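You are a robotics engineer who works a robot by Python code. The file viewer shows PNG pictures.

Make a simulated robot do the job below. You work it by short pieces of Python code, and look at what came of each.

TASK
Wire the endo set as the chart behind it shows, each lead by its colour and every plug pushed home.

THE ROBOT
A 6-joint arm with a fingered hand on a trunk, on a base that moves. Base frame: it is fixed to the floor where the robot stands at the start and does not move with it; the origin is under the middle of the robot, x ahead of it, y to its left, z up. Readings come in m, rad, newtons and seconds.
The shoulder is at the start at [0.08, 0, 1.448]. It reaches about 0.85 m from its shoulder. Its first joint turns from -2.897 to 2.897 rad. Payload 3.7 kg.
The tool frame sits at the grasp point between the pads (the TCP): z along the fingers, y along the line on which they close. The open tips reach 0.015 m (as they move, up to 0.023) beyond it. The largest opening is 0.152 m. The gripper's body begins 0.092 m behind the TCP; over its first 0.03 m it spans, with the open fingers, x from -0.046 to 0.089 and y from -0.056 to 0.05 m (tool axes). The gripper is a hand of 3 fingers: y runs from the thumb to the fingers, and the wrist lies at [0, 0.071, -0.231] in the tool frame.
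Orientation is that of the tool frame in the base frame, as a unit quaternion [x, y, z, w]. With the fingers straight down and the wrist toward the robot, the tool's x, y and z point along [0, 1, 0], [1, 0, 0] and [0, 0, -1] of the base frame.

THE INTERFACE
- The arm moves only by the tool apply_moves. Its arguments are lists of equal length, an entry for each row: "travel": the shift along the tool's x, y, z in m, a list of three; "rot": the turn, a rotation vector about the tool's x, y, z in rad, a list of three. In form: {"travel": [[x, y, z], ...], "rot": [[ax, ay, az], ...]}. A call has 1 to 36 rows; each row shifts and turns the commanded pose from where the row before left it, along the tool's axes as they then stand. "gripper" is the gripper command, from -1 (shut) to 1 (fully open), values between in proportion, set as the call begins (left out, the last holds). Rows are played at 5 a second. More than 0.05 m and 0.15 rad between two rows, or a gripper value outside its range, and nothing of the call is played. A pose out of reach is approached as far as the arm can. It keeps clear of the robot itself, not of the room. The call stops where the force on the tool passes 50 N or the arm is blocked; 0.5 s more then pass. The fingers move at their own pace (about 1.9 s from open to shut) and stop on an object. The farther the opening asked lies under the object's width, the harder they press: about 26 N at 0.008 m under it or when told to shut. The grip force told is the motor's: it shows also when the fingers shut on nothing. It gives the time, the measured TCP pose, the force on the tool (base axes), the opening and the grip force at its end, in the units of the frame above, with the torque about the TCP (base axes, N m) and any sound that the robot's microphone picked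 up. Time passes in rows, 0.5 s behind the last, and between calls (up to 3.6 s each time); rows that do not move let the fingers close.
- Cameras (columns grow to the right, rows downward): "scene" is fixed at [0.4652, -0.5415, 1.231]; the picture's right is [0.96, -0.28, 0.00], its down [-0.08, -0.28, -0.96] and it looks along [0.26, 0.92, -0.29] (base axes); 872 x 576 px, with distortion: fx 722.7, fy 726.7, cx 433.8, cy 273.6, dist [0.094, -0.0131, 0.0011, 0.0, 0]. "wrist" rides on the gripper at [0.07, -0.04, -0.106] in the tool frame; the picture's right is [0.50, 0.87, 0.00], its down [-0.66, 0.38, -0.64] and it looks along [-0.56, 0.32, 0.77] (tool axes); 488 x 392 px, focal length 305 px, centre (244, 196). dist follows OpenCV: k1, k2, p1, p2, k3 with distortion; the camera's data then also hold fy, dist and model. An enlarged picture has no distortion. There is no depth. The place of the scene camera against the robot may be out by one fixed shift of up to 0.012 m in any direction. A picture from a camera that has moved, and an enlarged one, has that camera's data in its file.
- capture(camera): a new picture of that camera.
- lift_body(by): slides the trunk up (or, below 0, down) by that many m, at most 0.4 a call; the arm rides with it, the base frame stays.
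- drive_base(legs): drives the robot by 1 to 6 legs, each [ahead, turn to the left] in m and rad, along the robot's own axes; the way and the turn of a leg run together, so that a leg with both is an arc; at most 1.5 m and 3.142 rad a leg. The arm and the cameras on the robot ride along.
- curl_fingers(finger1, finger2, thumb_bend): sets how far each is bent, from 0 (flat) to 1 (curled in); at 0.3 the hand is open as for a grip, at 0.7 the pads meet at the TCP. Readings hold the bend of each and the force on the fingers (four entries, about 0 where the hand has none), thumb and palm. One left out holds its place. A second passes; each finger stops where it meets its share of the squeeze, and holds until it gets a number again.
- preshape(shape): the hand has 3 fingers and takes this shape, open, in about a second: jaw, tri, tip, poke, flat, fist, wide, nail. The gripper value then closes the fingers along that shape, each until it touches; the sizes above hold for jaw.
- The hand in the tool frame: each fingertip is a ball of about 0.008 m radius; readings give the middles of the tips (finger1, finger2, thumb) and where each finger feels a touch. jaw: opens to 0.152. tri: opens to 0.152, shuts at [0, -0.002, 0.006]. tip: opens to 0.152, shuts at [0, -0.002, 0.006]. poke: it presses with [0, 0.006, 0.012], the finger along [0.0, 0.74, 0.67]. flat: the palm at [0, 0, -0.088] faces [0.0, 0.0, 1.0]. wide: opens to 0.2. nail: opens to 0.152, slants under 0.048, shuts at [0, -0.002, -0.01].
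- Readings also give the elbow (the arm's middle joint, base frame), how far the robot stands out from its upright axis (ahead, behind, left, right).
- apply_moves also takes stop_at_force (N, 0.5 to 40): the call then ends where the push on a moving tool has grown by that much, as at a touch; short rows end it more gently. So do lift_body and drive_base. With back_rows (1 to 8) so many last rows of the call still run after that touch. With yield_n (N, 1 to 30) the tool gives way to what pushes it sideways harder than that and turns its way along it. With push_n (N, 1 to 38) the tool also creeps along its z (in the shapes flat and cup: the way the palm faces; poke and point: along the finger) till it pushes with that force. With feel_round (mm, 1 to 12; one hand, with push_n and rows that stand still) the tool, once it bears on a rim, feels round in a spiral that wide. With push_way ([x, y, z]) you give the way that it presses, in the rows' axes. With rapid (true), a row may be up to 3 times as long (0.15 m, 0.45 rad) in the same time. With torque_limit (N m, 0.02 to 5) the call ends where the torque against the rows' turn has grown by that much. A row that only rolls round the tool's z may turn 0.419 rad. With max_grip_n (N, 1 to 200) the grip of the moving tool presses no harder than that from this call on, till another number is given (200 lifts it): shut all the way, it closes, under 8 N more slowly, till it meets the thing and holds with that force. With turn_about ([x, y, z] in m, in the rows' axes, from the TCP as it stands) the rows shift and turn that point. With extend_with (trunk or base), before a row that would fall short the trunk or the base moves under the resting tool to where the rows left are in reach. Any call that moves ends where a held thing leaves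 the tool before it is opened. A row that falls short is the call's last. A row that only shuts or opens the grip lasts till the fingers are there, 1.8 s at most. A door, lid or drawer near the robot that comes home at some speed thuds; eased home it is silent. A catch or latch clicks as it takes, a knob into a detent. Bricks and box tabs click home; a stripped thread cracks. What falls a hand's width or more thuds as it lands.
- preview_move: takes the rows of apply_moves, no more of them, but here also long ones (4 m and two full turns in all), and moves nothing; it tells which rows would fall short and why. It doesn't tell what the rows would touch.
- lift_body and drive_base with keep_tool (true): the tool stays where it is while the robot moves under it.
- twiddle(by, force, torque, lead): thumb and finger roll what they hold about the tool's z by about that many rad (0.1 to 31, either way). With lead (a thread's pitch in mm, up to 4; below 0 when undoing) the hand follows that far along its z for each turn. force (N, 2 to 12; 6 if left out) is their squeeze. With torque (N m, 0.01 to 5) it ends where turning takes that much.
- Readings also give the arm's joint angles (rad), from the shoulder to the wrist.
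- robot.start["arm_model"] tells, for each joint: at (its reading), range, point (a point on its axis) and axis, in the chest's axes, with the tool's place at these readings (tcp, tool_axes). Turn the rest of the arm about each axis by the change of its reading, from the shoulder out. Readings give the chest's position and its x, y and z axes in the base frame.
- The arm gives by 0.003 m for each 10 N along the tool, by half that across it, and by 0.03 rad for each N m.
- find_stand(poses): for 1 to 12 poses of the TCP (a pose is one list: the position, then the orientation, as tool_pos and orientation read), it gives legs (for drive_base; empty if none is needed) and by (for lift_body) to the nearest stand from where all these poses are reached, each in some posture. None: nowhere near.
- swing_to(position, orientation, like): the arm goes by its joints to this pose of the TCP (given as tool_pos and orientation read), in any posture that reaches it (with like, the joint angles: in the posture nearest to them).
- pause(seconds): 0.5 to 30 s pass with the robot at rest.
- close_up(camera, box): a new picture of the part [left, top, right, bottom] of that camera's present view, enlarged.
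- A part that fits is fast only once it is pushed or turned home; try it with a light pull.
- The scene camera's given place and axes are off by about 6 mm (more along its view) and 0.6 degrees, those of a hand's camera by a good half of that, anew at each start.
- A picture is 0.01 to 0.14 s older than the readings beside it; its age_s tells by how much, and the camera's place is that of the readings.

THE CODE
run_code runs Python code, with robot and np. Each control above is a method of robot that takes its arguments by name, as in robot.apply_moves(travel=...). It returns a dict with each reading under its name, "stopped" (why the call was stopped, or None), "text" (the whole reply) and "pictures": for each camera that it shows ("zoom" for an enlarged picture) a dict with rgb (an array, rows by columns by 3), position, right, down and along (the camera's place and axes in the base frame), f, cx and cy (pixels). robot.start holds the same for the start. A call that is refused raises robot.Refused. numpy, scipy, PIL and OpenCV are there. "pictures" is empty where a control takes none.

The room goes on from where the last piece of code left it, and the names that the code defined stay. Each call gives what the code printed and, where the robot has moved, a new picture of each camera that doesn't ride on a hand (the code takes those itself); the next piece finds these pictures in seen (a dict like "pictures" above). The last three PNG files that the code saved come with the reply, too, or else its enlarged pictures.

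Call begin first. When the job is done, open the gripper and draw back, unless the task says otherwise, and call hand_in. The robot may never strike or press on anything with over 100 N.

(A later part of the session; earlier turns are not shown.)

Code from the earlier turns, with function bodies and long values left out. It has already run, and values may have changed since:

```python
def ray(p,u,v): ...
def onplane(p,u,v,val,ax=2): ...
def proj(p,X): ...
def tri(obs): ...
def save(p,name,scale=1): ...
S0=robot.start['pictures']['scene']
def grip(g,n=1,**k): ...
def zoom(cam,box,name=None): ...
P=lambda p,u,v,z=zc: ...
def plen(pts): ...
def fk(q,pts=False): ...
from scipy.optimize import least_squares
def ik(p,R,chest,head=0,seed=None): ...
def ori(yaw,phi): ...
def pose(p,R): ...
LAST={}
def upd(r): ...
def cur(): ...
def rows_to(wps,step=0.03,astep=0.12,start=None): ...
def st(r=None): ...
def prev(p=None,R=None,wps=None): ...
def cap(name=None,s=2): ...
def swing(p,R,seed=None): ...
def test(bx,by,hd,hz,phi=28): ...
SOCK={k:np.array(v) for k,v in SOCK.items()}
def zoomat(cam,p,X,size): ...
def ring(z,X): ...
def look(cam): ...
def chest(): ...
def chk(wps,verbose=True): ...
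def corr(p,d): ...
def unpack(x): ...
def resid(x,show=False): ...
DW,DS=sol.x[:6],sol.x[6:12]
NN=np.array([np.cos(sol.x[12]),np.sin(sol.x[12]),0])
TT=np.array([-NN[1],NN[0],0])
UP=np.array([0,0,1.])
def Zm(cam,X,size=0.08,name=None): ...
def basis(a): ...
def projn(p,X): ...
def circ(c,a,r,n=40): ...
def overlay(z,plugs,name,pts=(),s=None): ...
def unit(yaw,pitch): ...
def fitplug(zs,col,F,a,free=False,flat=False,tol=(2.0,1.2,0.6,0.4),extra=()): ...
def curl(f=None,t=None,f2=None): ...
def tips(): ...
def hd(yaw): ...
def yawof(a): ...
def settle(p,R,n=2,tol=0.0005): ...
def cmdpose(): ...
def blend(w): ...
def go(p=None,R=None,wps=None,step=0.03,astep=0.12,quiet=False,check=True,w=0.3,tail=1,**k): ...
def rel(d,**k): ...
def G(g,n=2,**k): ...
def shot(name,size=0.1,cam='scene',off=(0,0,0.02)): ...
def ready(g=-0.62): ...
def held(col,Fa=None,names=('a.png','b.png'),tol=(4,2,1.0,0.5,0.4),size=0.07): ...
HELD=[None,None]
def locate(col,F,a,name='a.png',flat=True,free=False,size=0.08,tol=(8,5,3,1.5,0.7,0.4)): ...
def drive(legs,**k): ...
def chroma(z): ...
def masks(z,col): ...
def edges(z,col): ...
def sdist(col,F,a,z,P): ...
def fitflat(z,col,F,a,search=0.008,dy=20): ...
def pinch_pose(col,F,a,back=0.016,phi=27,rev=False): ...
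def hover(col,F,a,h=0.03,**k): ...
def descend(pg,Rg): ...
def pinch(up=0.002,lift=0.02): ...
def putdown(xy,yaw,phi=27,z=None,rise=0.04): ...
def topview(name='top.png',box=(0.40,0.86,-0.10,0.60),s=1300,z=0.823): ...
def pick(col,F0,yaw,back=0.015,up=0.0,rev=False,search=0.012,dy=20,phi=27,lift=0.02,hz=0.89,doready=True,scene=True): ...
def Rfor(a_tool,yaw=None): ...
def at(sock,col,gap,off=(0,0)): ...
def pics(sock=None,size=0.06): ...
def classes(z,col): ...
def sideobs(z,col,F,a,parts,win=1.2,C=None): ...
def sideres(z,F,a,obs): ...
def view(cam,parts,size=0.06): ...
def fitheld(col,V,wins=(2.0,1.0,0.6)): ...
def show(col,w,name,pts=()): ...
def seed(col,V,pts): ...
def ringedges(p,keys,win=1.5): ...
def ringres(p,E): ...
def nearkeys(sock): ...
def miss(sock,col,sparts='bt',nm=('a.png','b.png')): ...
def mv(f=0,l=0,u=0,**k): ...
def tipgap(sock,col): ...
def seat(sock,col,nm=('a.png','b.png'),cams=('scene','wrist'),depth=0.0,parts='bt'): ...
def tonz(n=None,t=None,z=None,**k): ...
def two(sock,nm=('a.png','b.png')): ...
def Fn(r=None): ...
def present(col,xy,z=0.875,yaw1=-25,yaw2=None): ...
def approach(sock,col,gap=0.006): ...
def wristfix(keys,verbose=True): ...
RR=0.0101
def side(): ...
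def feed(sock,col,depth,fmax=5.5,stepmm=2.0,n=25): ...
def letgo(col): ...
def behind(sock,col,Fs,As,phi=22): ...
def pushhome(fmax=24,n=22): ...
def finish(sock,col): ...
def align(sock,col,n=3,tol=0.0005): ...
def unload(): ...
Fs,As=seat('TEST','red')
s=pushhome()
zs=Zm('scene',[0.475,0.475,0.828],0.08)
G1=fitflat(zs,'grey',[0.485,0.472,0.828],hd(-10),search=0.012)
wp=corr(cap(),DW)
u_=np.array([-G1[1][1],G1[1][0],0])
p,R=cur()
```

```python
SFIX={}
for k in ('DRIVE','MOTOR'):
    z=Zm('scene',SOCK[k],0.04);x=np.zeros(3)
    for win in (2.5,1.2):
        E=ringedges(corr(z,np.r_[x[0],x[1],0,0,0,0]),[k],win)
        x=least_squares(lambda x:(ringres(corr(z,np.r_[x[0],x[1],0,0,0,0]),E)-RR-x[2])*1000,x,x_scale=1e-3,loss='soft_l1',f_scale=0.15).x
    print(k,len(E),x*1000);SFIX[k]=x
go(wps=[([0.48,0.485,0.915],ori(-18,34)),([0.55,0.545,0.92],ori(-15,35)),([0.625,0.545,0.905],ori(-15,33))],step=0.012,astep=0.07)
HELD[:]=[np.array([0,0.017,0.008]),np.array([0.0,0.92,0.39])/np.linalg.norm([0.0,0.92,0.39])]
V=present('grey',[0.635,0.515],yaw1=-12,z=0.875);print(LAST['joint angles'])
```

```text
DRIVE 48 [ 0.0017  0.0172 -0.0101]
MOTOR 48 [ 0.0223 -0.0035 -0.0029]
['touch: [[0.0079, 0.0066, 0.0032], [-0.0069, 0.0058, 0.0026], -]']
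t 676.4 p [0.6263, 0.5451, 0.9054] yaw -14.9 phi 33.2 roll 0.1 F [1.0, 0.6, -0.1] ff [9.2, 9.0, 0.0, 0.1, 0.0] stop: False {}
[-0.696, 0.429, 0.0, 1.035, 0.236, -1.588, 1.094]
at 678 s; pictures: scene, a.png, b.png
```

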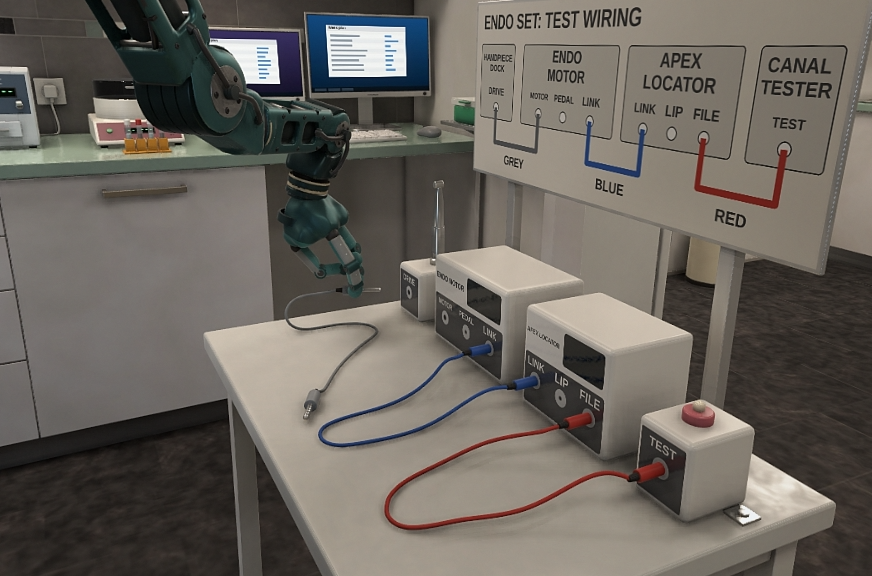

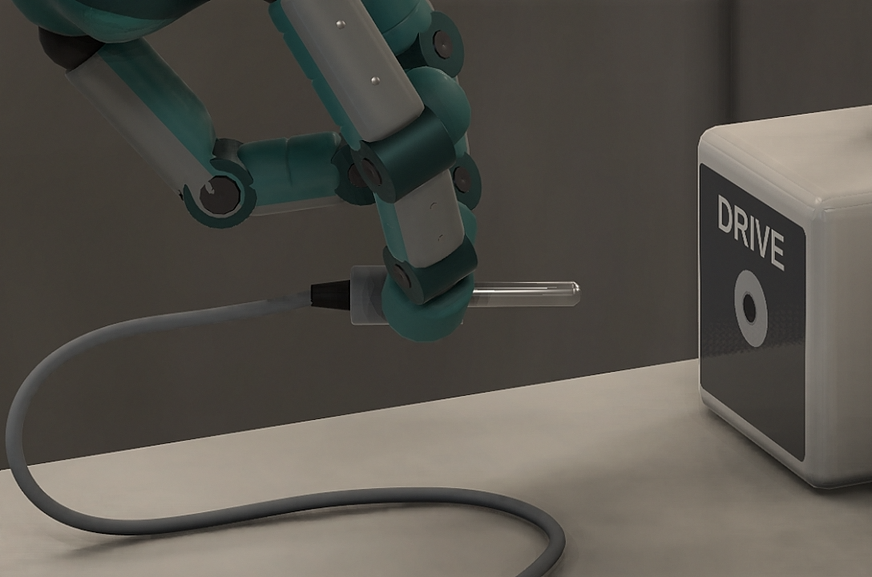

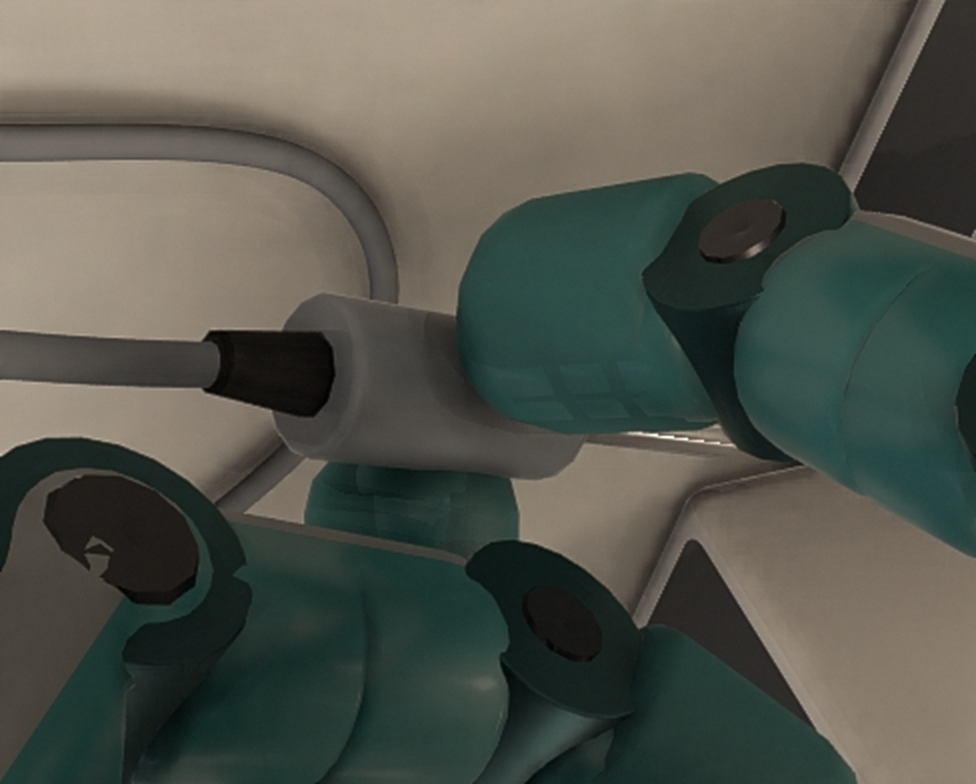

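```python
seed('grey',V,[(0,'tip',581,293),(0,'end',311,295),(1,'end',219,360),(1,'rear',312,374)])
V[0]['parts']='pt';V[1]['parts']='bt'
fitheld('grey',V,wins=(1.5,1.2,0.8,0.5));show('grey',V[1],'c.png');show('grey',V[0],'a.png')
pt,Rt=at('DRIVE','grey',0.0);chk([(pt+NN*0.025,Rt)])
```

```text
seed [array([-0.0019,  0.0171,  0.0086]), array([-0.0211,  0.9059,  0.423 ])] scene off [-0.0014  0.0001 -0.0005] res [ 0.1  0.   0.  -0.1 -0.4 -0.2  0.3  0.1 -0.4  0.  -0.2 -0. ]
scene n {'p': 100, 'b': 0, 't': 20} med|e| 0.11 off 0.5
wrist n {'p': 0, 'b': 28, 't': 20} med|e| 0.09 off -0.0
HELD [array([-0.0022,  0.0166,  0.0097]), array([-0.0011,  0.9023,  0.4311])] phi 25.5 dyaw -0.1
chk err 0.0000 end [-0.56  0.64  0.6   0.14 -1.45  0.54] min q5 -1.57 min elbow 0.60
at 678 s; pictures: c.png, a.png
```

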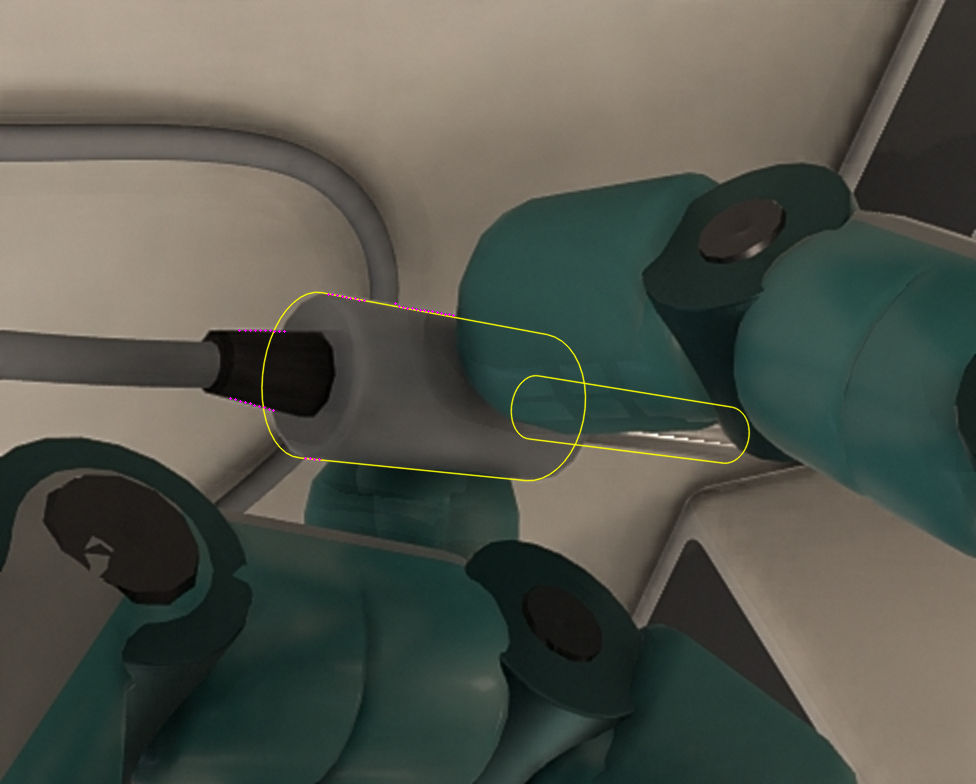

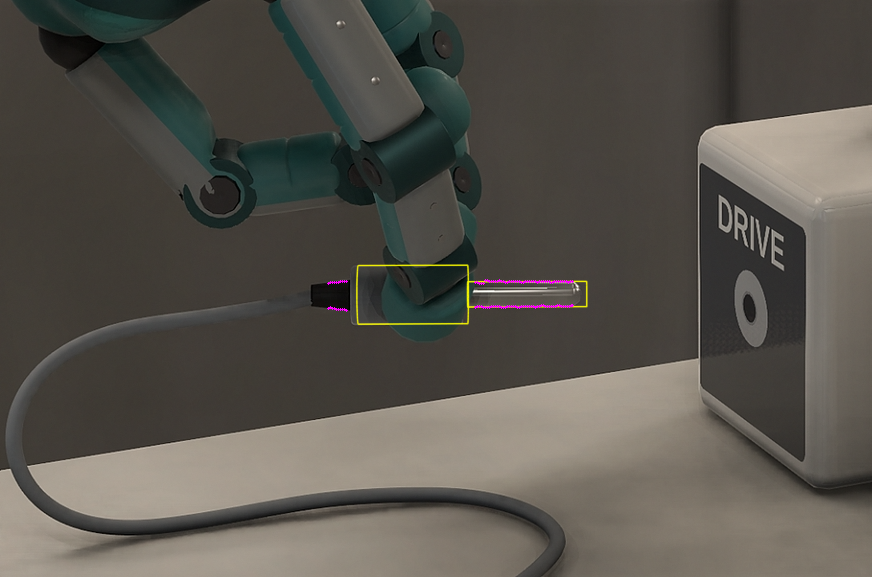

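```python
pt,Rt=at('DRIVE','grey',0.03,(0,0));go(pt,Rt,step=0.012,astep=0.07,quiet=True)
pt,Rt=at('DRIVE','grey',0.008,(-0.001,0));go(pt,Rt,step=0.004,stop_at_force=3)
d,a2=miss('DRIVE','grey',sparts='pt')
```

```text
['touch: [[0.007, 0.0072, 0.0041], [-0.0064, 0.0064, 0.003], -]']
t 681.4 p [0.6719, 0.5086, 0.8631] yaw 10.6 phi 25.3 roll -0.1 F [0.0, 0.5, -0.3] ff [9.1, 9.0, 0.0, 0.0, 0.0] stop: False {}
wristfix [('DRIVE', 19), ('MOTOR', 24), ('PEDAL', 48), ('LINKm', 31)] [ 0.0001 -0.0002 -0.001  -0.0004 -0.0008  0.0013  0.    ]
n [73, 50] x [ 0.0002 -0.0015  0.0073  0.0078] | tip: gap 8.8 left 0.36 up -0.29 mm; yaw err -0.1 pitch 0.2
at 681 s; pictures: scene, a.png, b.png
```

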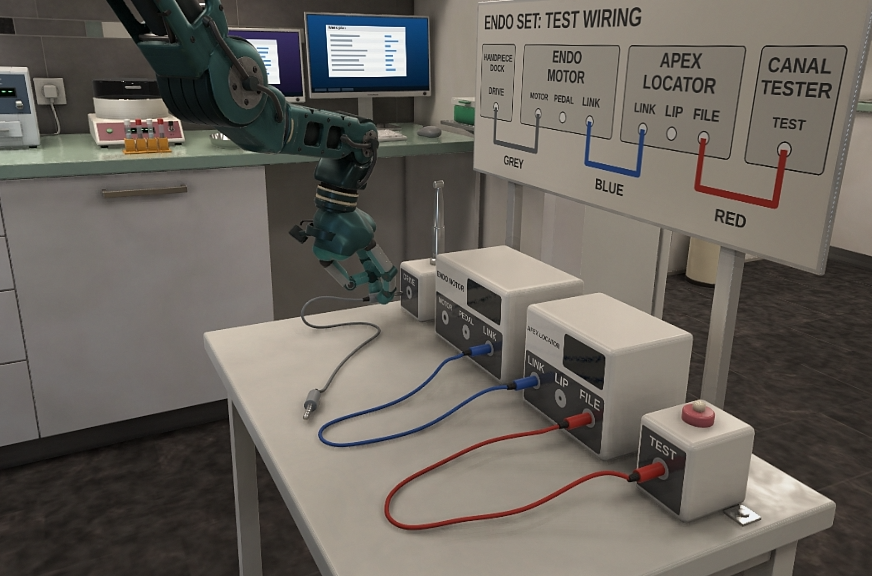

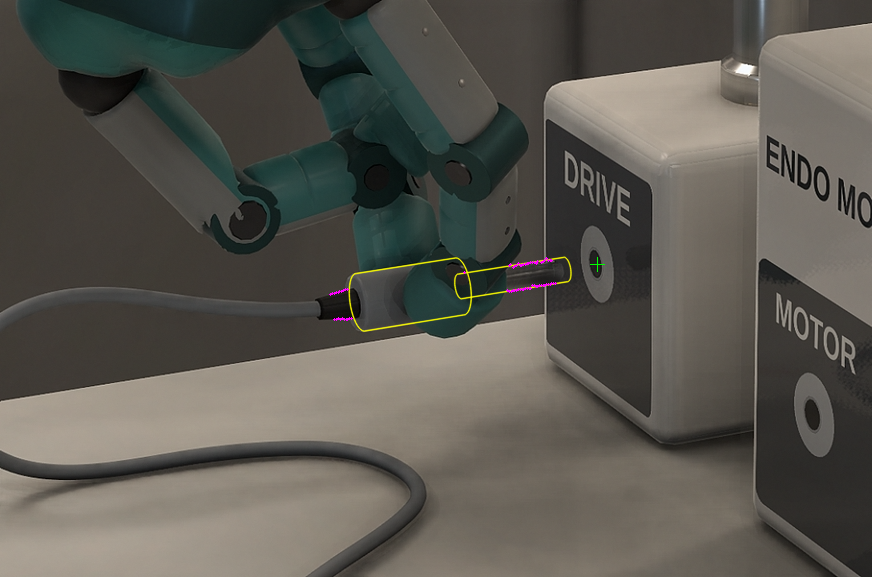

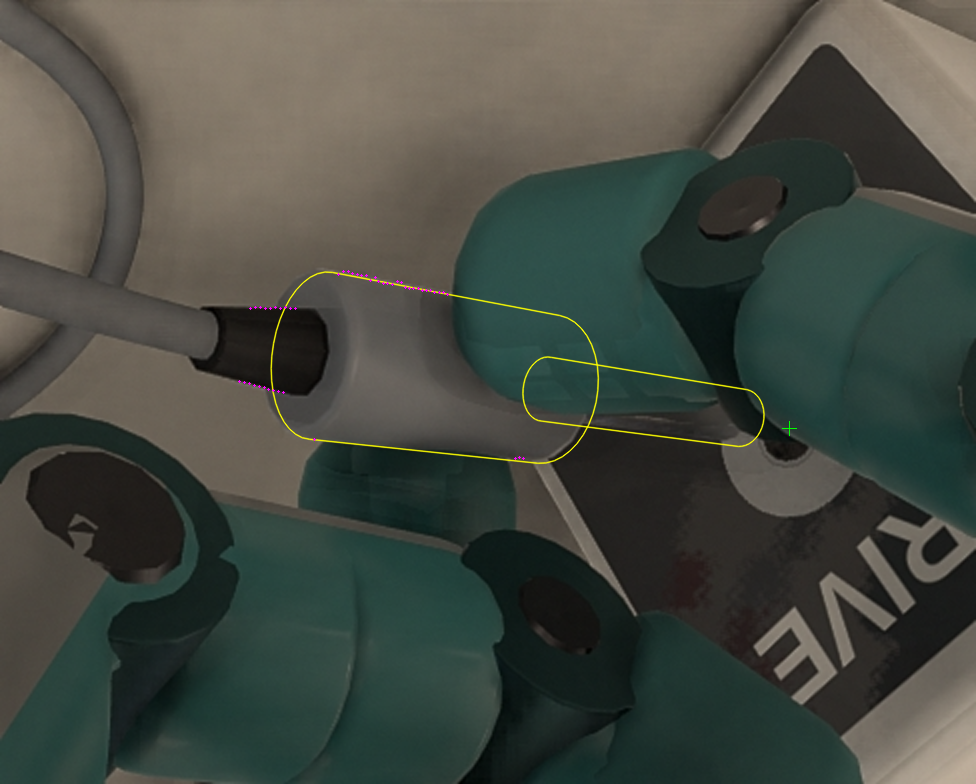

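```python
def align(sock,col,n=3,tol=0.0005,sparts='bt'):
    for i in range(n):
        d,a2=miss(sock,col,sparts=sparts)
        if np.hypot(d@TT,d@UP)<tol or i==n-1: break
        mv(0.8 if -d@NN>0.003 else 0,-d@TT*700,-d@UP*700,tail=2)
    return d
mv(5,-0.3,0.3,tail=2);d=align('DRIVE','grey',sparts='pt',tol=0.0006)
feed('DRIVE','grey',20,fmax=7,stepmm=2.5)
d,a2=miss('DRIVE','grey',sparts='t')
```

```text
pos n,t,z 761.1 371.0 862.2 F n,t,z -0.4 -0.1 -0.4 ff [9.1, 9.0, 0.0] ['touch: [[0.0068, 0.0072, 0.0039], [-0.0068, 0.006, 0.003], -]']
wristfix [('DRIVE', 20), ('MOTOR', 36), ('PEDAL', 48), ('LINKm', 34)] [ 0.0003 -0.0012 -0.0002 -0.0002  0.      0.0002  0.    ]
n [76, 45] x [ 0.001   0.0011 -0.0037  0.0091] | tip: gap 3.5 left 0.87 up 0.31 mm; yaw err -0.5 pitch 0.3
pos n,t,z 761.7 370.0 861.3 F n,t,z -0.1 -0.1 -0.3 ff [9.1, 9.1, 0.0] ['touch: [[0.0076, 0.0066, 0.0046], [-0.0058, 0.0062, 0.0021], -]']
wristfix [('DRIVE', 18), ('MOTOR', 36), ('PEDAL', 48), ('LINKm', 37)] [-0.0002 -0.0015 -0.0002  0.0015  0.0007 -0.0008  0.    ]
n [57, 51] x [-0.0002  0.0018 -0.0288 -0.0266] | tip: gap 3.3 left -2.52 up -2.38 mm; yaw err -1.8 pitch -1.8
pos n,t,z 762.5 371.9 864.3 F n,t,z -0.2 -0.2 0.4 ff [9.1, 9.0, 0.0] ['touch: [[0.0073, 0.0075, 0.003], [-0.0076, 0.0053, 0.0031], -]']
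wristfix [('DRIVE', 20), ('MOTOR', 45), ('PEDAL', 48), ('LINKm', 37)] [ 0.0012 -0.0011 -0.     -0.0006  0.0001  0.0005  0.    ]
n [77, 43] x [ 0.0007  0.0003 -0.0085  0.0101] | tip: gap 1.3 left 1.41 up 2.06 mm; yaw err -0.8 pitch 0.3
pos n,t,z 765.6 371.4 865.5 F n,t,z -0.2 0.1 -0.5 ff [9.1, 9.0, 0.1] ['touch: [[0.0064, 0.0073, 0.0039], [-0.0068, 0.0056, 0.0034], -]']
    gap -1.0
pos n,t,z 766.5 372.0 863.6 F n,t,z -1.2 -0.3 -0.3 ff [9.6, 10.1, 0.1] ['touch: [[0.0071, 0.0066, 0.0035], [-0.0069, 0.007, 0.0043], -]']
    gap -1.9
pos n,t,z 771.6 370.4 864.6 F n,t,z -0.6 -1.5 -0.3 ff [8.5, 10.4, 0.0] ['touch: [[0.0067, 0.0058, 0.0033], [-0.0069, 0.008, 0.0047], -]']
    gap -7.0
pos n,t,z 775.2 371.1 863.7 F n,t,z -0.7 -1.5 -0.4 ff [8.7, 10.7, 0.0] ['touch: [[0.0068, 0.0065, 0.0023], [-0.0068, 0.0078, 0.0057], -]']
    gap -10.6
pos n,t,z 775.8 370.6 864.0 F n,t,z -2.5 -1.5 -0.9 ff [9.1, 10.8, 0.1] ['touch: [[0.0068, 0.0065, 0.0036], [-0.0075, 0.0082, 0.0049], -]']
    gap -11.2
pos n,t,z 777.2 370.5 863.4 F n,t,z -3.7 -1.0 -0.2 ff [9.6, 10.5, 0.0] ['touch: [[0.0063, 0.007, 0.0042], [-0.0073, 0.0068, 0.0047], -]']
    gap -12.6
pos n,t,z 779.6 370.4 863.1 F n,t,z -4.2 -0.2 -1.0 ff [10.3, 10.4, 0.0] ['touch: [[0.0074, 0.0071, 0.005], [-0.007, 0.0063, 0.0052], -]']
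    gap -15.0
pos n,t,z 783.4 370.1 863.3 F n,t,z -3.2 -0.0 0.0 ff [10.0, 10.3, 0.0] ['touch: [[0.0069, 0.0076, 0.0054], [-0.0066, 0.0065, 0.0044], -]']
    gap -18.8
pos n,t,z 783.1 368.8 862.4 F n,t,z -5.0 0.2 0.1 ff [10.9, 10.6, 0.0] ['touch: [[0.0064, 0.0069, 0.0045], [-0.0073, 0.0069, 0.005], -]']
    gap -18.5
pos n,t,z 785.7 369.5 862.9 F n,t,z -7.4 0.2 -0.1 ff [11.7, 11.5, 0.0] ['touch: [[0.0068, 0.0071, 0.0052], [-0.0079, 0.0073, 0.0051], -]']
    gap -21.1
wristfix [('DRIVE', 8), ('MOTOR', 48), ('PEDAL', 35), ('LINKm', 20)] [ 0.0003 -0.0003 -0.0009  0.0001 -0.0001 -0.0003  0.    ]
n [20, 49] x [ 0.0014 -0.      0.0005 -0.0003] | tip: gap -20.7 left 0.25 up 0.46 mm; yaw err 0.2 pitch -0.2
at 701 s; pictures: scene, a.png, b.png
```

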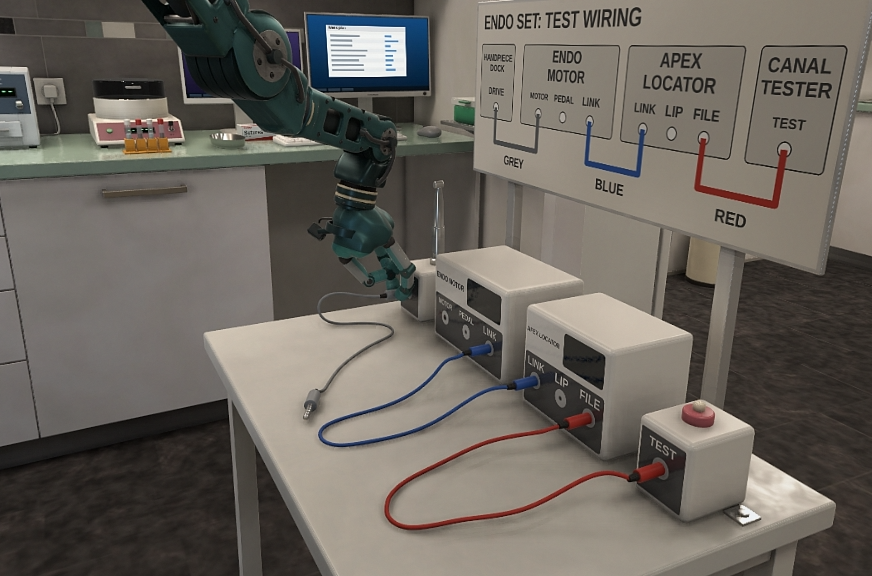

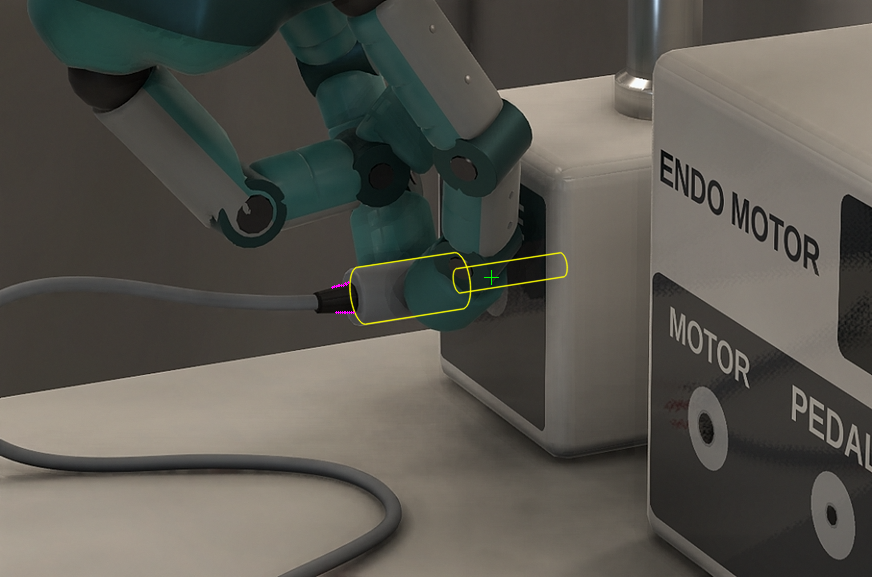

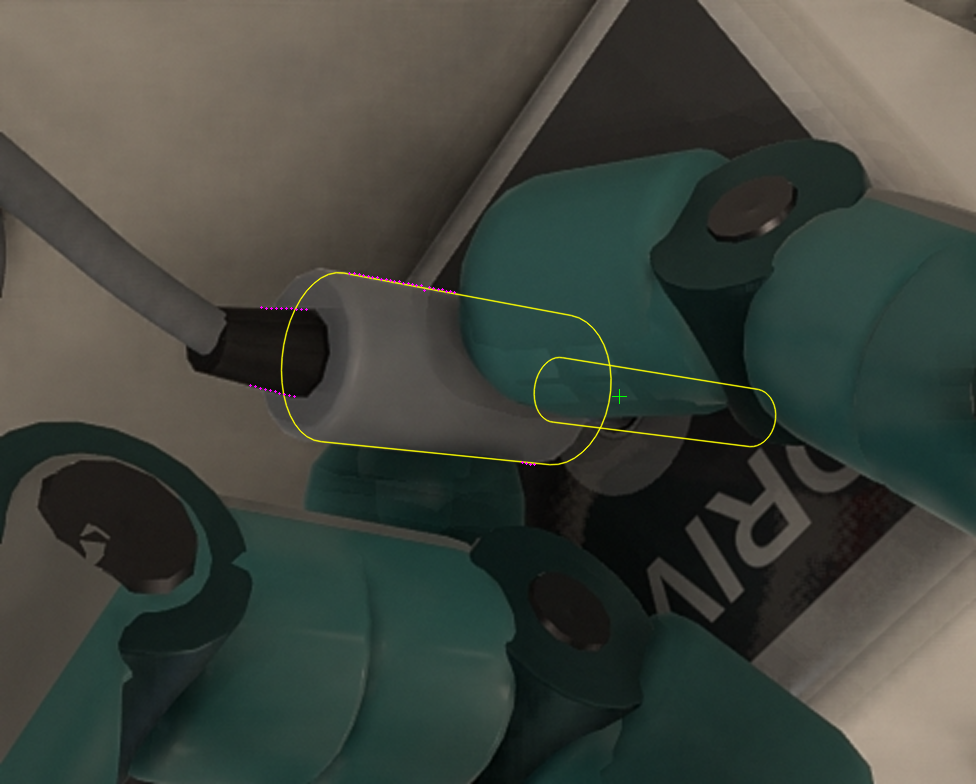

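```python
letgo('grey');Fs,As=seat('DRIVE','grey',cams=('wrist',),nm=('b.png',));overlay(Zm('scene',SOCK['DRIVE']-NN*0.02,0.06),[('grey',Fs,As)],'a.png')
```

```text
pos n,t,z 785.4 369.6 863.1 F n,t,z -1.6 -0.3 -0.4 ff [10.0, 10.0, 0.1] ['touch: [[0.0069, 0.0074, 0.0047], [-0.0073, 0.007, 0.0057], -]']
curl [0.63, 0.63, 1.0] [[0.0185, 0.0118, 0.0064], [-0.0191, 0.011, 0.0061], [0.0003, 0.0285, -0.0429]] ff [0.0, 0.0, 0.0, 0.1, 0.1, 0.1] gf 0.0 F [0.3, -0.2, 0.3] []
pos n,t,z 771.6 368.5 863.0 F n,t,z 0.4 -0.1 0.5 ff [0.0, 0.1, 0.0] []
DRIVE body gap 13.1 mm yaw -2.4 pitch -3.3 n [112]
at 706 s; pictures: scene, b.png, a.png
```

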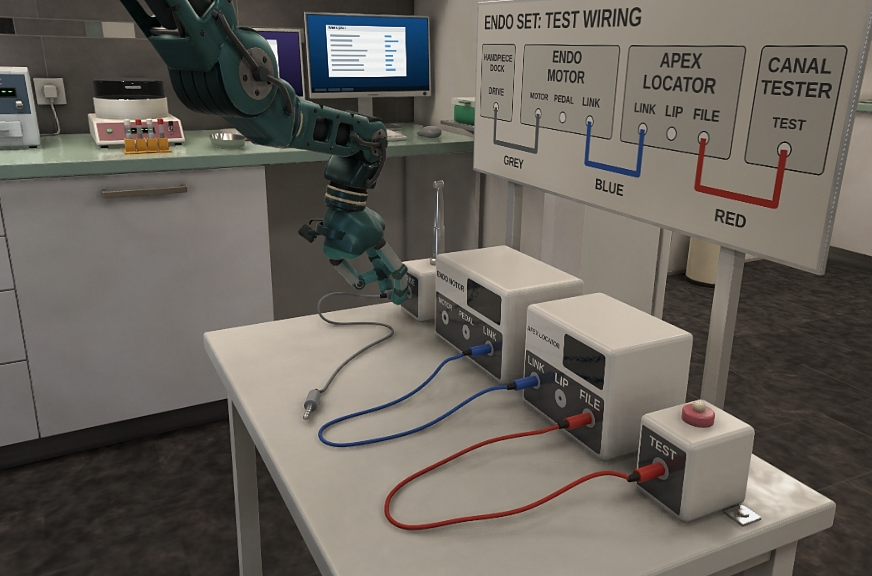

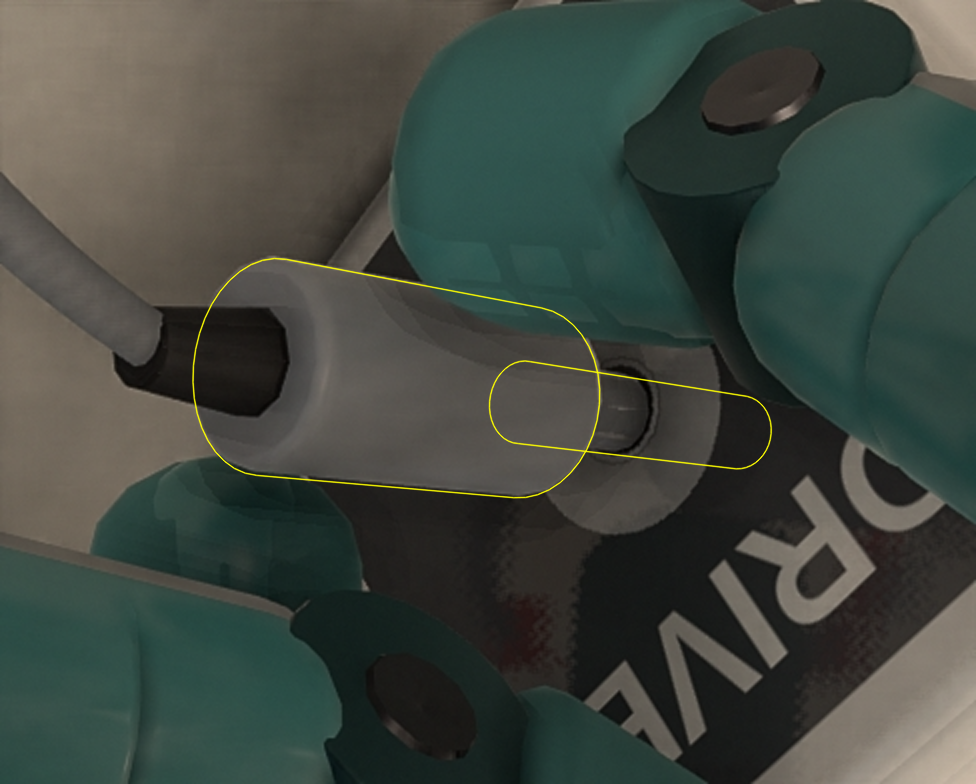

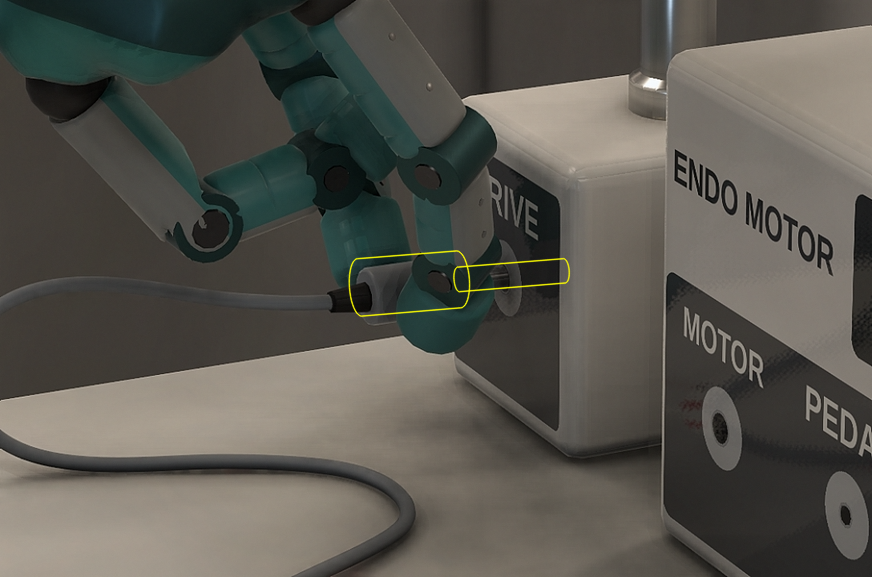

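```python
Fs,As=SOCK['DRIVE']-NN*0.0115-UP*0.001,NN
behind('DRIVE','grey',Fs,As);upd(robot.pause(seconds=0.6))
s=pushhome(n=28);print('snapped',s)
two('DRIVE')
```

```text
t 707.3 p [0.6735, 0.5063, 0.8661] yaw 11.2 phi 22.0 roll 0.0 F [-0.08, -0.12, -0.02] ff [0.0, 0.0, 0.0, 0.0, 0.1] stop: None {}
curl [0.68, 0.68, 1.0] [[0.0104, 0.0055, 0.006], [-0.0108, 0.0064, 0.0062], [0.0004, 0.0292, -0.0411]] ff [0.2, 0.2, 0.1, 0.0, 0.1, 0.1] gf 0.3 F [-0.1, -0.1, 0.8] []
curl [0.69, 0.69, 1.0] [[0.0087, 0.0053, 0.007], [-0.0085, 0.0047, 0.0071], [0.0001, 0.0287, -0.0419]] ff [7.1, 7.1, 0.0, 0.0, 0.1, 0.0] gf 7.3 F [1.0, 0.6, 1.1] ['touch: [[0.0031, 0.0055, 0.0092], [-0.0027, 0.0048, 0.008], -]']
pos n,t,z 759.5 370.0 865.4 F n,t,z -2.7 0.2 0.8 ff [6.5, 6.3, 0.0] ['touch: [[0.0029, 0.0047, 0.0088], [-0.0024, 0.0048, 0.0092], -]']
pos n,t,z 759.8 369.5 865.8 F n,t,z -3.9 0.2 -0.2 ff [7.5, 6.7, 0.1] ['touch: [[0.003, 0.0052, 0.0094], [-0.0034, 0.0054, 0.0086], -]']
pos n,t,z 761.2 369.3 866.7 F n,t,z -6.1 0.2 -0.1 ff [8.3, 8.0, 0.0] ['touch: [[0.004, 0.0058, 0.0083], [-0.0024, 0.0059, 0.0084], -]']
pos n,t,z 761.5 368.9 866.4 F n,t,z -8.4 0.3 0.2 ff [9.8, 9.1, 0.0] ['touch: [[0.0042, 0.0066, 0.0083], [-0.0033, 0.0057, 0.008], -]']
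pos n,t,z 760.9 368.7 866.9 F n,t,z -11.6 0.2 2.4 ff [9.9, 10.0, 0.1] ['touch: [[0.0037, 0.0066, 0.0085], [-0.004, 0.0067, 0.0102], -]']
pos n,t,z 762.5 369.2 866.9 F n,t,z -10.7 -0.2 -0.1 ff [10.0, 10.2, 0.0] ['touch: [[0.004, 0.0067, 0.0086], [-0.0038, 0.0074, 0.0092], -]']
pos n,t,z 762.7 368.9 866.6 F n,t,z -11.9 -0.1 0.2 ff [10.7, 10.8, 0.1] ['touch: [[0.0039, 0.0074, 0.0094], [-0.004, 0.0075, 0.0099], -]']
pos n,t,z 765.2 368.7 868.2 F n,t,z -9.3 1.1 0.2 ff [10.0, 8.9, 0.0] ['touch: [[0.0042, 0.0067, 0.0092], [-0.0039, 0.0075, 0.0108], -]']
pos n,t,z 767.9 369.6 865.9 F n,t,z -9.3 0.7 0.5 ff [9.4, 9.4, 0.0] ['touch: [[0.0034, 0.0066, 0.0089], [-0.0036, 0.0073, 0.0101], -]']
pos n,t,z 769.6 369.3 867.4 F n,t,z -9.2 -0.2 0.5 ff [9.3, 9.3, 0.0] ['touch: [[0.0038, 0.0065, 0.0089], [-0.0042, 0.0069, 0.0095], -]', 'heard: snap']
snapped True
at 725 s; pictures: scene, a.png, b.png
```

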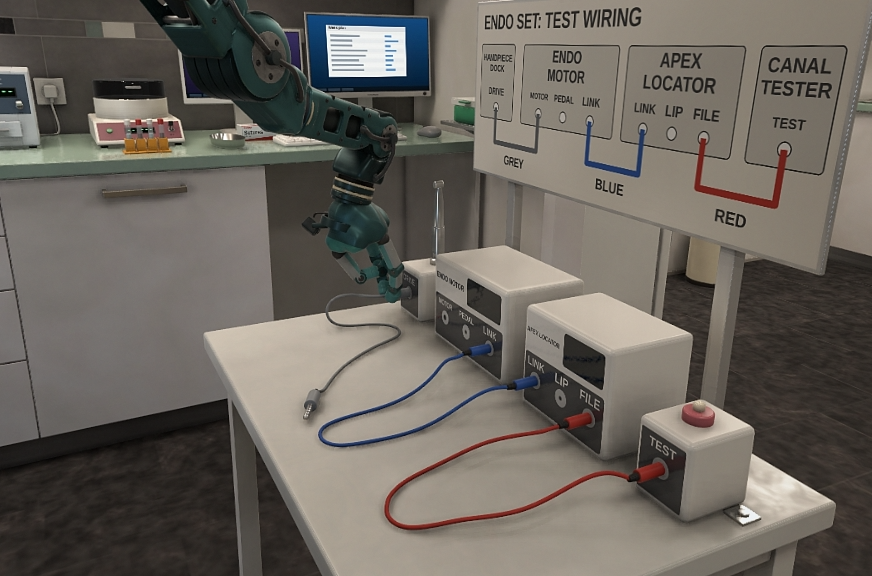

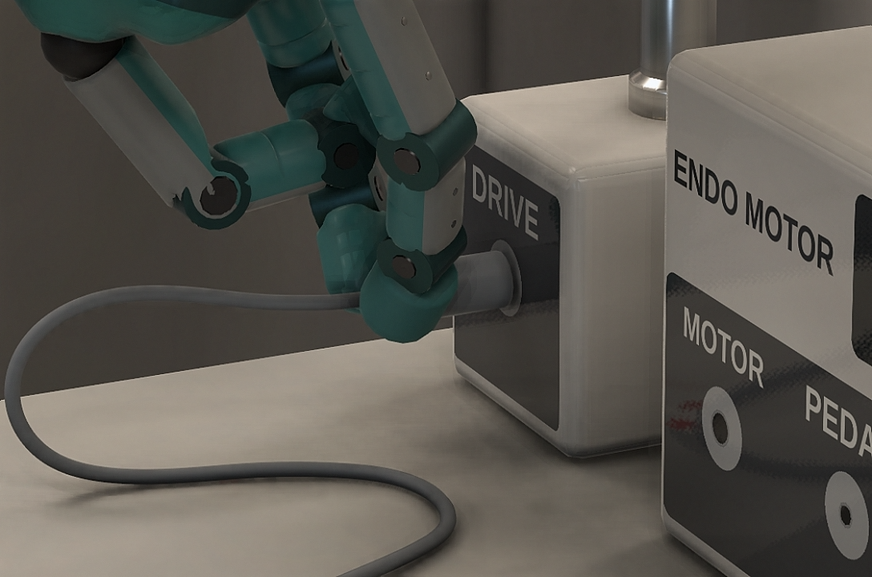

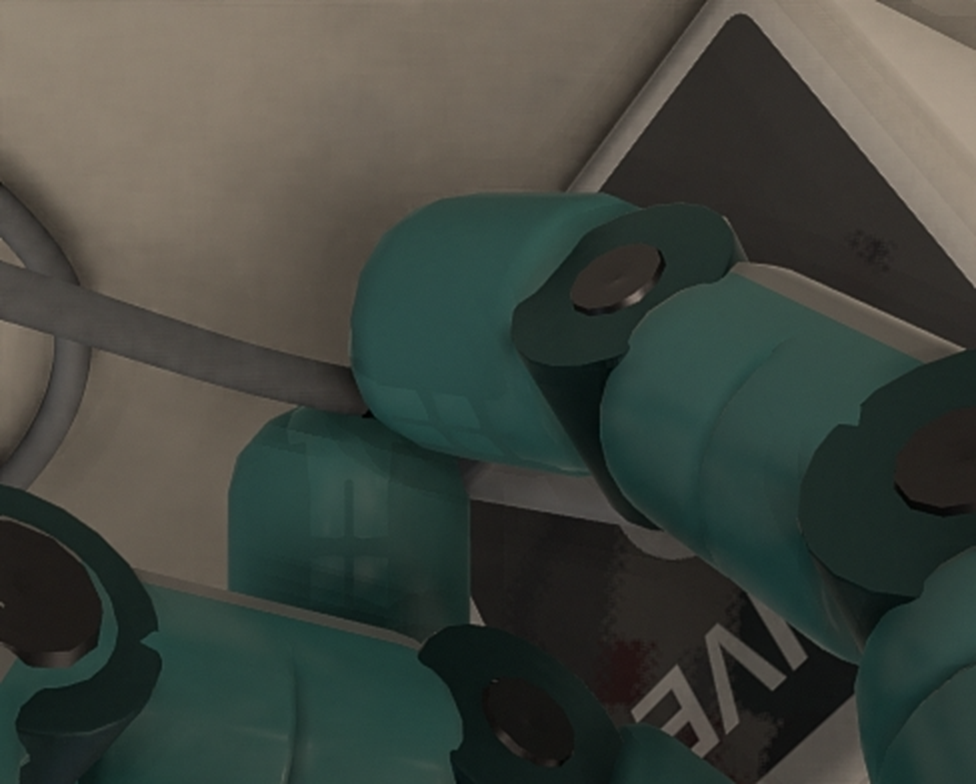

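```python
def finish(sock,col,f=16):
    for i in range(6):
        if Fn()[0]<-f: break
        l,u=side();mv(2.0,l,u+0.2,tail=4)
    unload();curl(0.62);mv(-8,0,12,step=0.004);mv(-15,0,25,step=0.006,w=0.5)
    z=Zm('scene',SOCK[sock]-NN*0.015,0.04);overlay(z,[(col,SOCK[sock],NN)],'a.png');save(z,'b.png')
finish('DRIVE','grey')
```

```text
pos n,t,z 771.0 371.5 868.0 F n,t,z -9.3 0.6 -0.1 ff [9.6, 9.2, 0.0] ['touch: [[0.0039, 0.0052, 0.0084], [-0.0035, 0.0068, 0.0096], -]']
pos n,t,z 771.1 371.3 868.0 F n,t,z -12.1 1.0 -0.5 ff [11.3, 10.1, 0.1] ['touch: [[0.0044, 0.0073, 0.0087], [-0.0045, 0.0069, 0.0101], -]']
pos n,t,z 771.3 371.5 867.8 F n,t,z -13.9 0.7 0.3 ff [12.5, 11.9, 0.0] ['touch: [[0.0032, 0.0069, 0.0093], [-0.0044, 0.0079, 0.01], -]']
pos n,t,z 772.4 369.8 867.4 F n,t,z -17.5 -0.2 2.0 ff [14.7, 12.6, 0.0] ['touch: [[0.0047, 0.008, 0.0085], [-0.005, 0.0078, 0.0091], -]']
pos n,t,z 771.9 369.2 867.7 F n,t,z -10.6 0.8 -1.1 ff [10.3, 8.6, 0.0] ['touch: [[0.0037, 0.0069, 0.0086], [-0.0039, 0.0072, 0.0092], -]']
pos n,t,z 771.4 369.6 868.7 F n,t,z -2.6 -0.2 -1.3 ff [5.4, 6.1, 0.0] ['touch: [[0.0032, 0.0061, 0.0089], [-0.003, 0.0059, 0.0094], -]']
pos n,t,z 771.4 369.6 868.9 F n,t,z -2.5 -0.4 -1.7 ff [5.5, 6.0, 0.0] ['touch: [[0.0031, 0.0051, 0.0098], [-0.0047, 0.0065, 0.0098], -]']
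pos n,t,z 771.5 369.7 868.6 F n,t,z -1.7 -1.3 -0.2 ff [3.4, 6.1, 0.0] ['touch: [[0.0033, 0.0042, 0.0087], [-0.0038, 0.0054, 0.0099], -]']
curl [0.62, 0.62, 1.0] [[0.0201, 0.0118, 0.0055], [-0.0211, 0.0118, 0.0054], [-0.0009, 0.0287, -0.0431]] ff [0.0, 0.1, 0.1, 0.0, 0.0, 0.0] gf 0.0 F [0.5, 0.0, -0.6] []
pos n,t,z 763.6 369.3 879.0 F n,t,z 0.8 1.0 0.2 ff [0.1, 0.0, 0.0] []
pos n,t,z 747.7 370.0 904.8 F n,t,z 0.1 -0.9 -0.2 ff [0.0, 0.1, 0.0] []
at 739 s; pictures: scene, a.png, b.png
```

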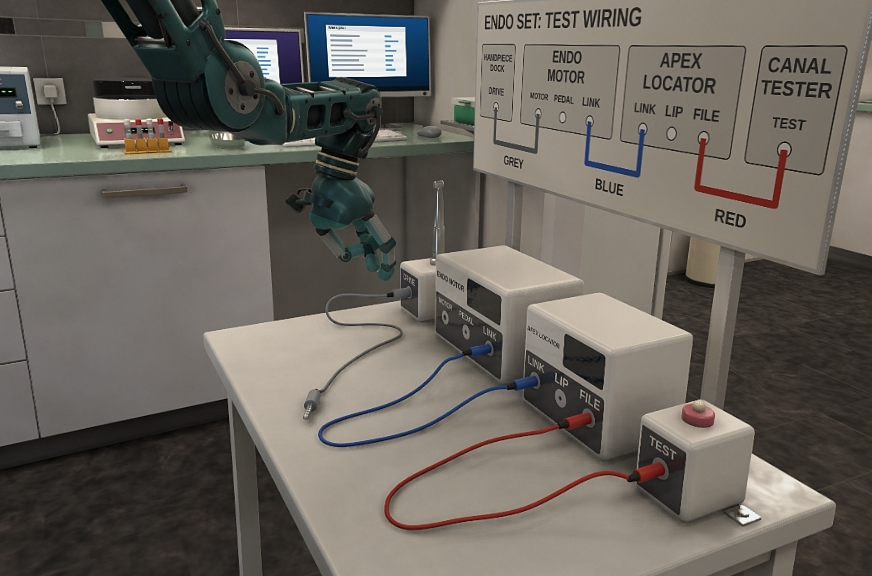

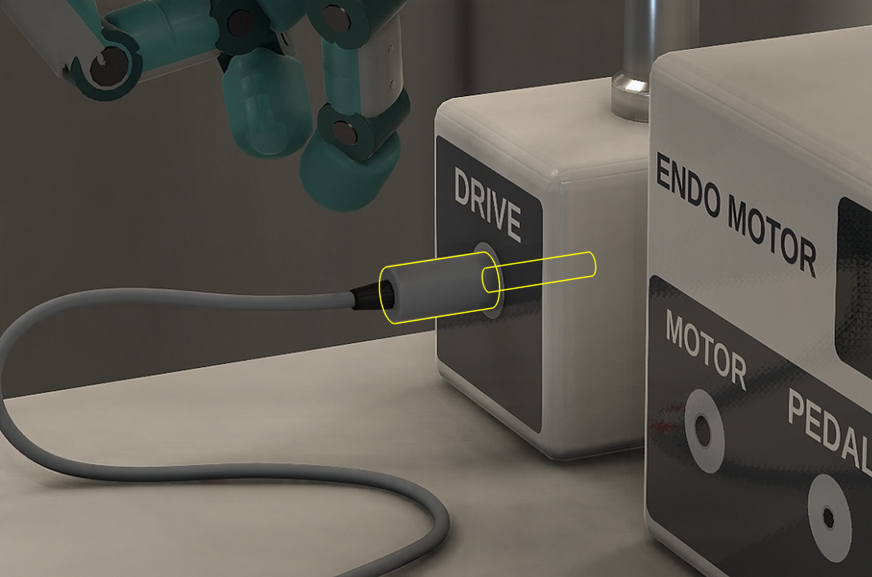

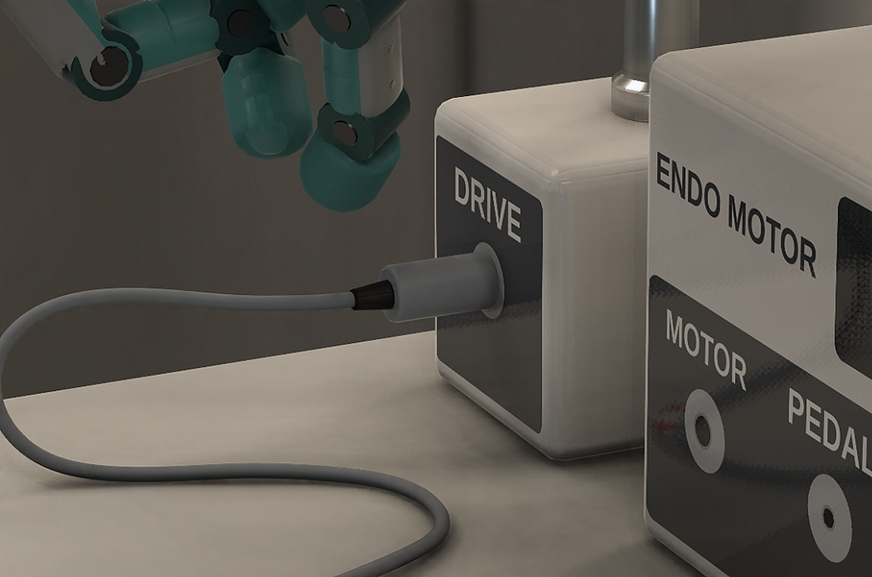

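```python
go([0.62,0.46,0.925],ori(0,35),quiet=True);go([0.57,0.33,0.925],ori(-108,34),quiet=True)
r=pick('grey',onplane(corr(S0,DS),310,407,0.8284),-112,back=0.013,up=0.0012,lift=0.03,phi=29)
go(wps=[([0.54,0.27,0.90],ori(-110,31)),([0.52,0.19,0.90],ori(-100,31)),([0.53,0.26,0.90],ori(-80,31)),([0.60,0.33,0.895],ori(-45,31))],step=0.012,astep=0.07)
HELD[:]=[np.array([0,0.018,0.009]),np.array([0.0,0.91,0.41])/np.linalg.norm([0.0,0.91,0.41])]
V=present('grey',[0.655,0.375],yaw1=-16,z=0.872);print(LAST['joint angles'])
```

```text
flat grey [0.5414 0.2495 0.8284] yaw -107.2 n 128 rms 0.17
grip -0.7 0.0219 [0.7, 0.7, 0.56] [[0.017, 0.0107, -0.0095], [-0.0168, 0.0097, -0.0095], [-0.0002, -0.0207, -0.01]] ff [0.0, 0.0, 0.0, 0.0, 0.1, 0.0] gf 0.0 F [-0.2, 0.2, -0.1] []
curl [0.7, 0.7, 1.0] [[0.017, 0.0107, -0.0095], [-0.0168, 0.0097, -0.0095], [-0.0005, 0.029, -0.041]] ff [0.0, 0.0, 0.0, 0.0, 0.0, 0.0] gf 0.0 F [0.1, 0.0, 0.1] []
flat grey [0.5409 0.2462 0.8284] yaw -107.7 n 188 rms 0.14
diff [-0.0005 -0.0033  0.    ]
['touch: [-, [-0.0152, 0.0032, -0.0021], -]', "stopped in row 14: the force on the tool changed by as much as was asked; the commanded pose now lies on the row's line, as far along as the tool got"]
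t 757.5 p [0.5462, 0.2633, 0.8163] yaw -107.2 phi 29.1 roll 0.3 F [0.1, -0.2, -0.7] ff [0.1, 0.5, 0.1, 0.1, 0.0] stop: True {}
down z 0.8163 expected 0.8168322207799236 tips z [0.8299 0.8292]
curl [0.7, 0.7, 1.0] [[0.0125, 0.0065, -0.0018], [-0.0123, 0.0067, -0.0005], [0.0003, 0.0287, -0.0418]] ff [20.6, 20.1, 0.0, 0.0, 0.0, 0.0] gf 19.8 F [-0.8, 3.3, 23.9] ['touch: [[0.0097, 0.0039, 0.0036], [-0.0104, 0.0047, 0.0038], -]']
lifted [[0.012, 0.0069, 0.0019], [-0.0127, 0.0065, 0.0004]] [8.7, 8.1] [[0.0066, 0.0067, 0.0034], [-0.0075, 0.0073, 0.0045], None]
['touch: [[0.0071, 0.0058, 0.0028], [-0.0071, 0.0075, 0.0035], -]']
t 767.8 p [0.6006, 0.3295, 0.8952] yaw -45.2 phi 31.2 roll -0.2 F [0.4, 0.2, -1.2] ff [8.4, 8.2, 0.0, 0.0, 0.0] stop: False {}
[-0.398, 0.157, 0.0, 1.429, 0.208, -1.751, 0.895]
at 770 s; pictures: scene, a.png, b.png
```

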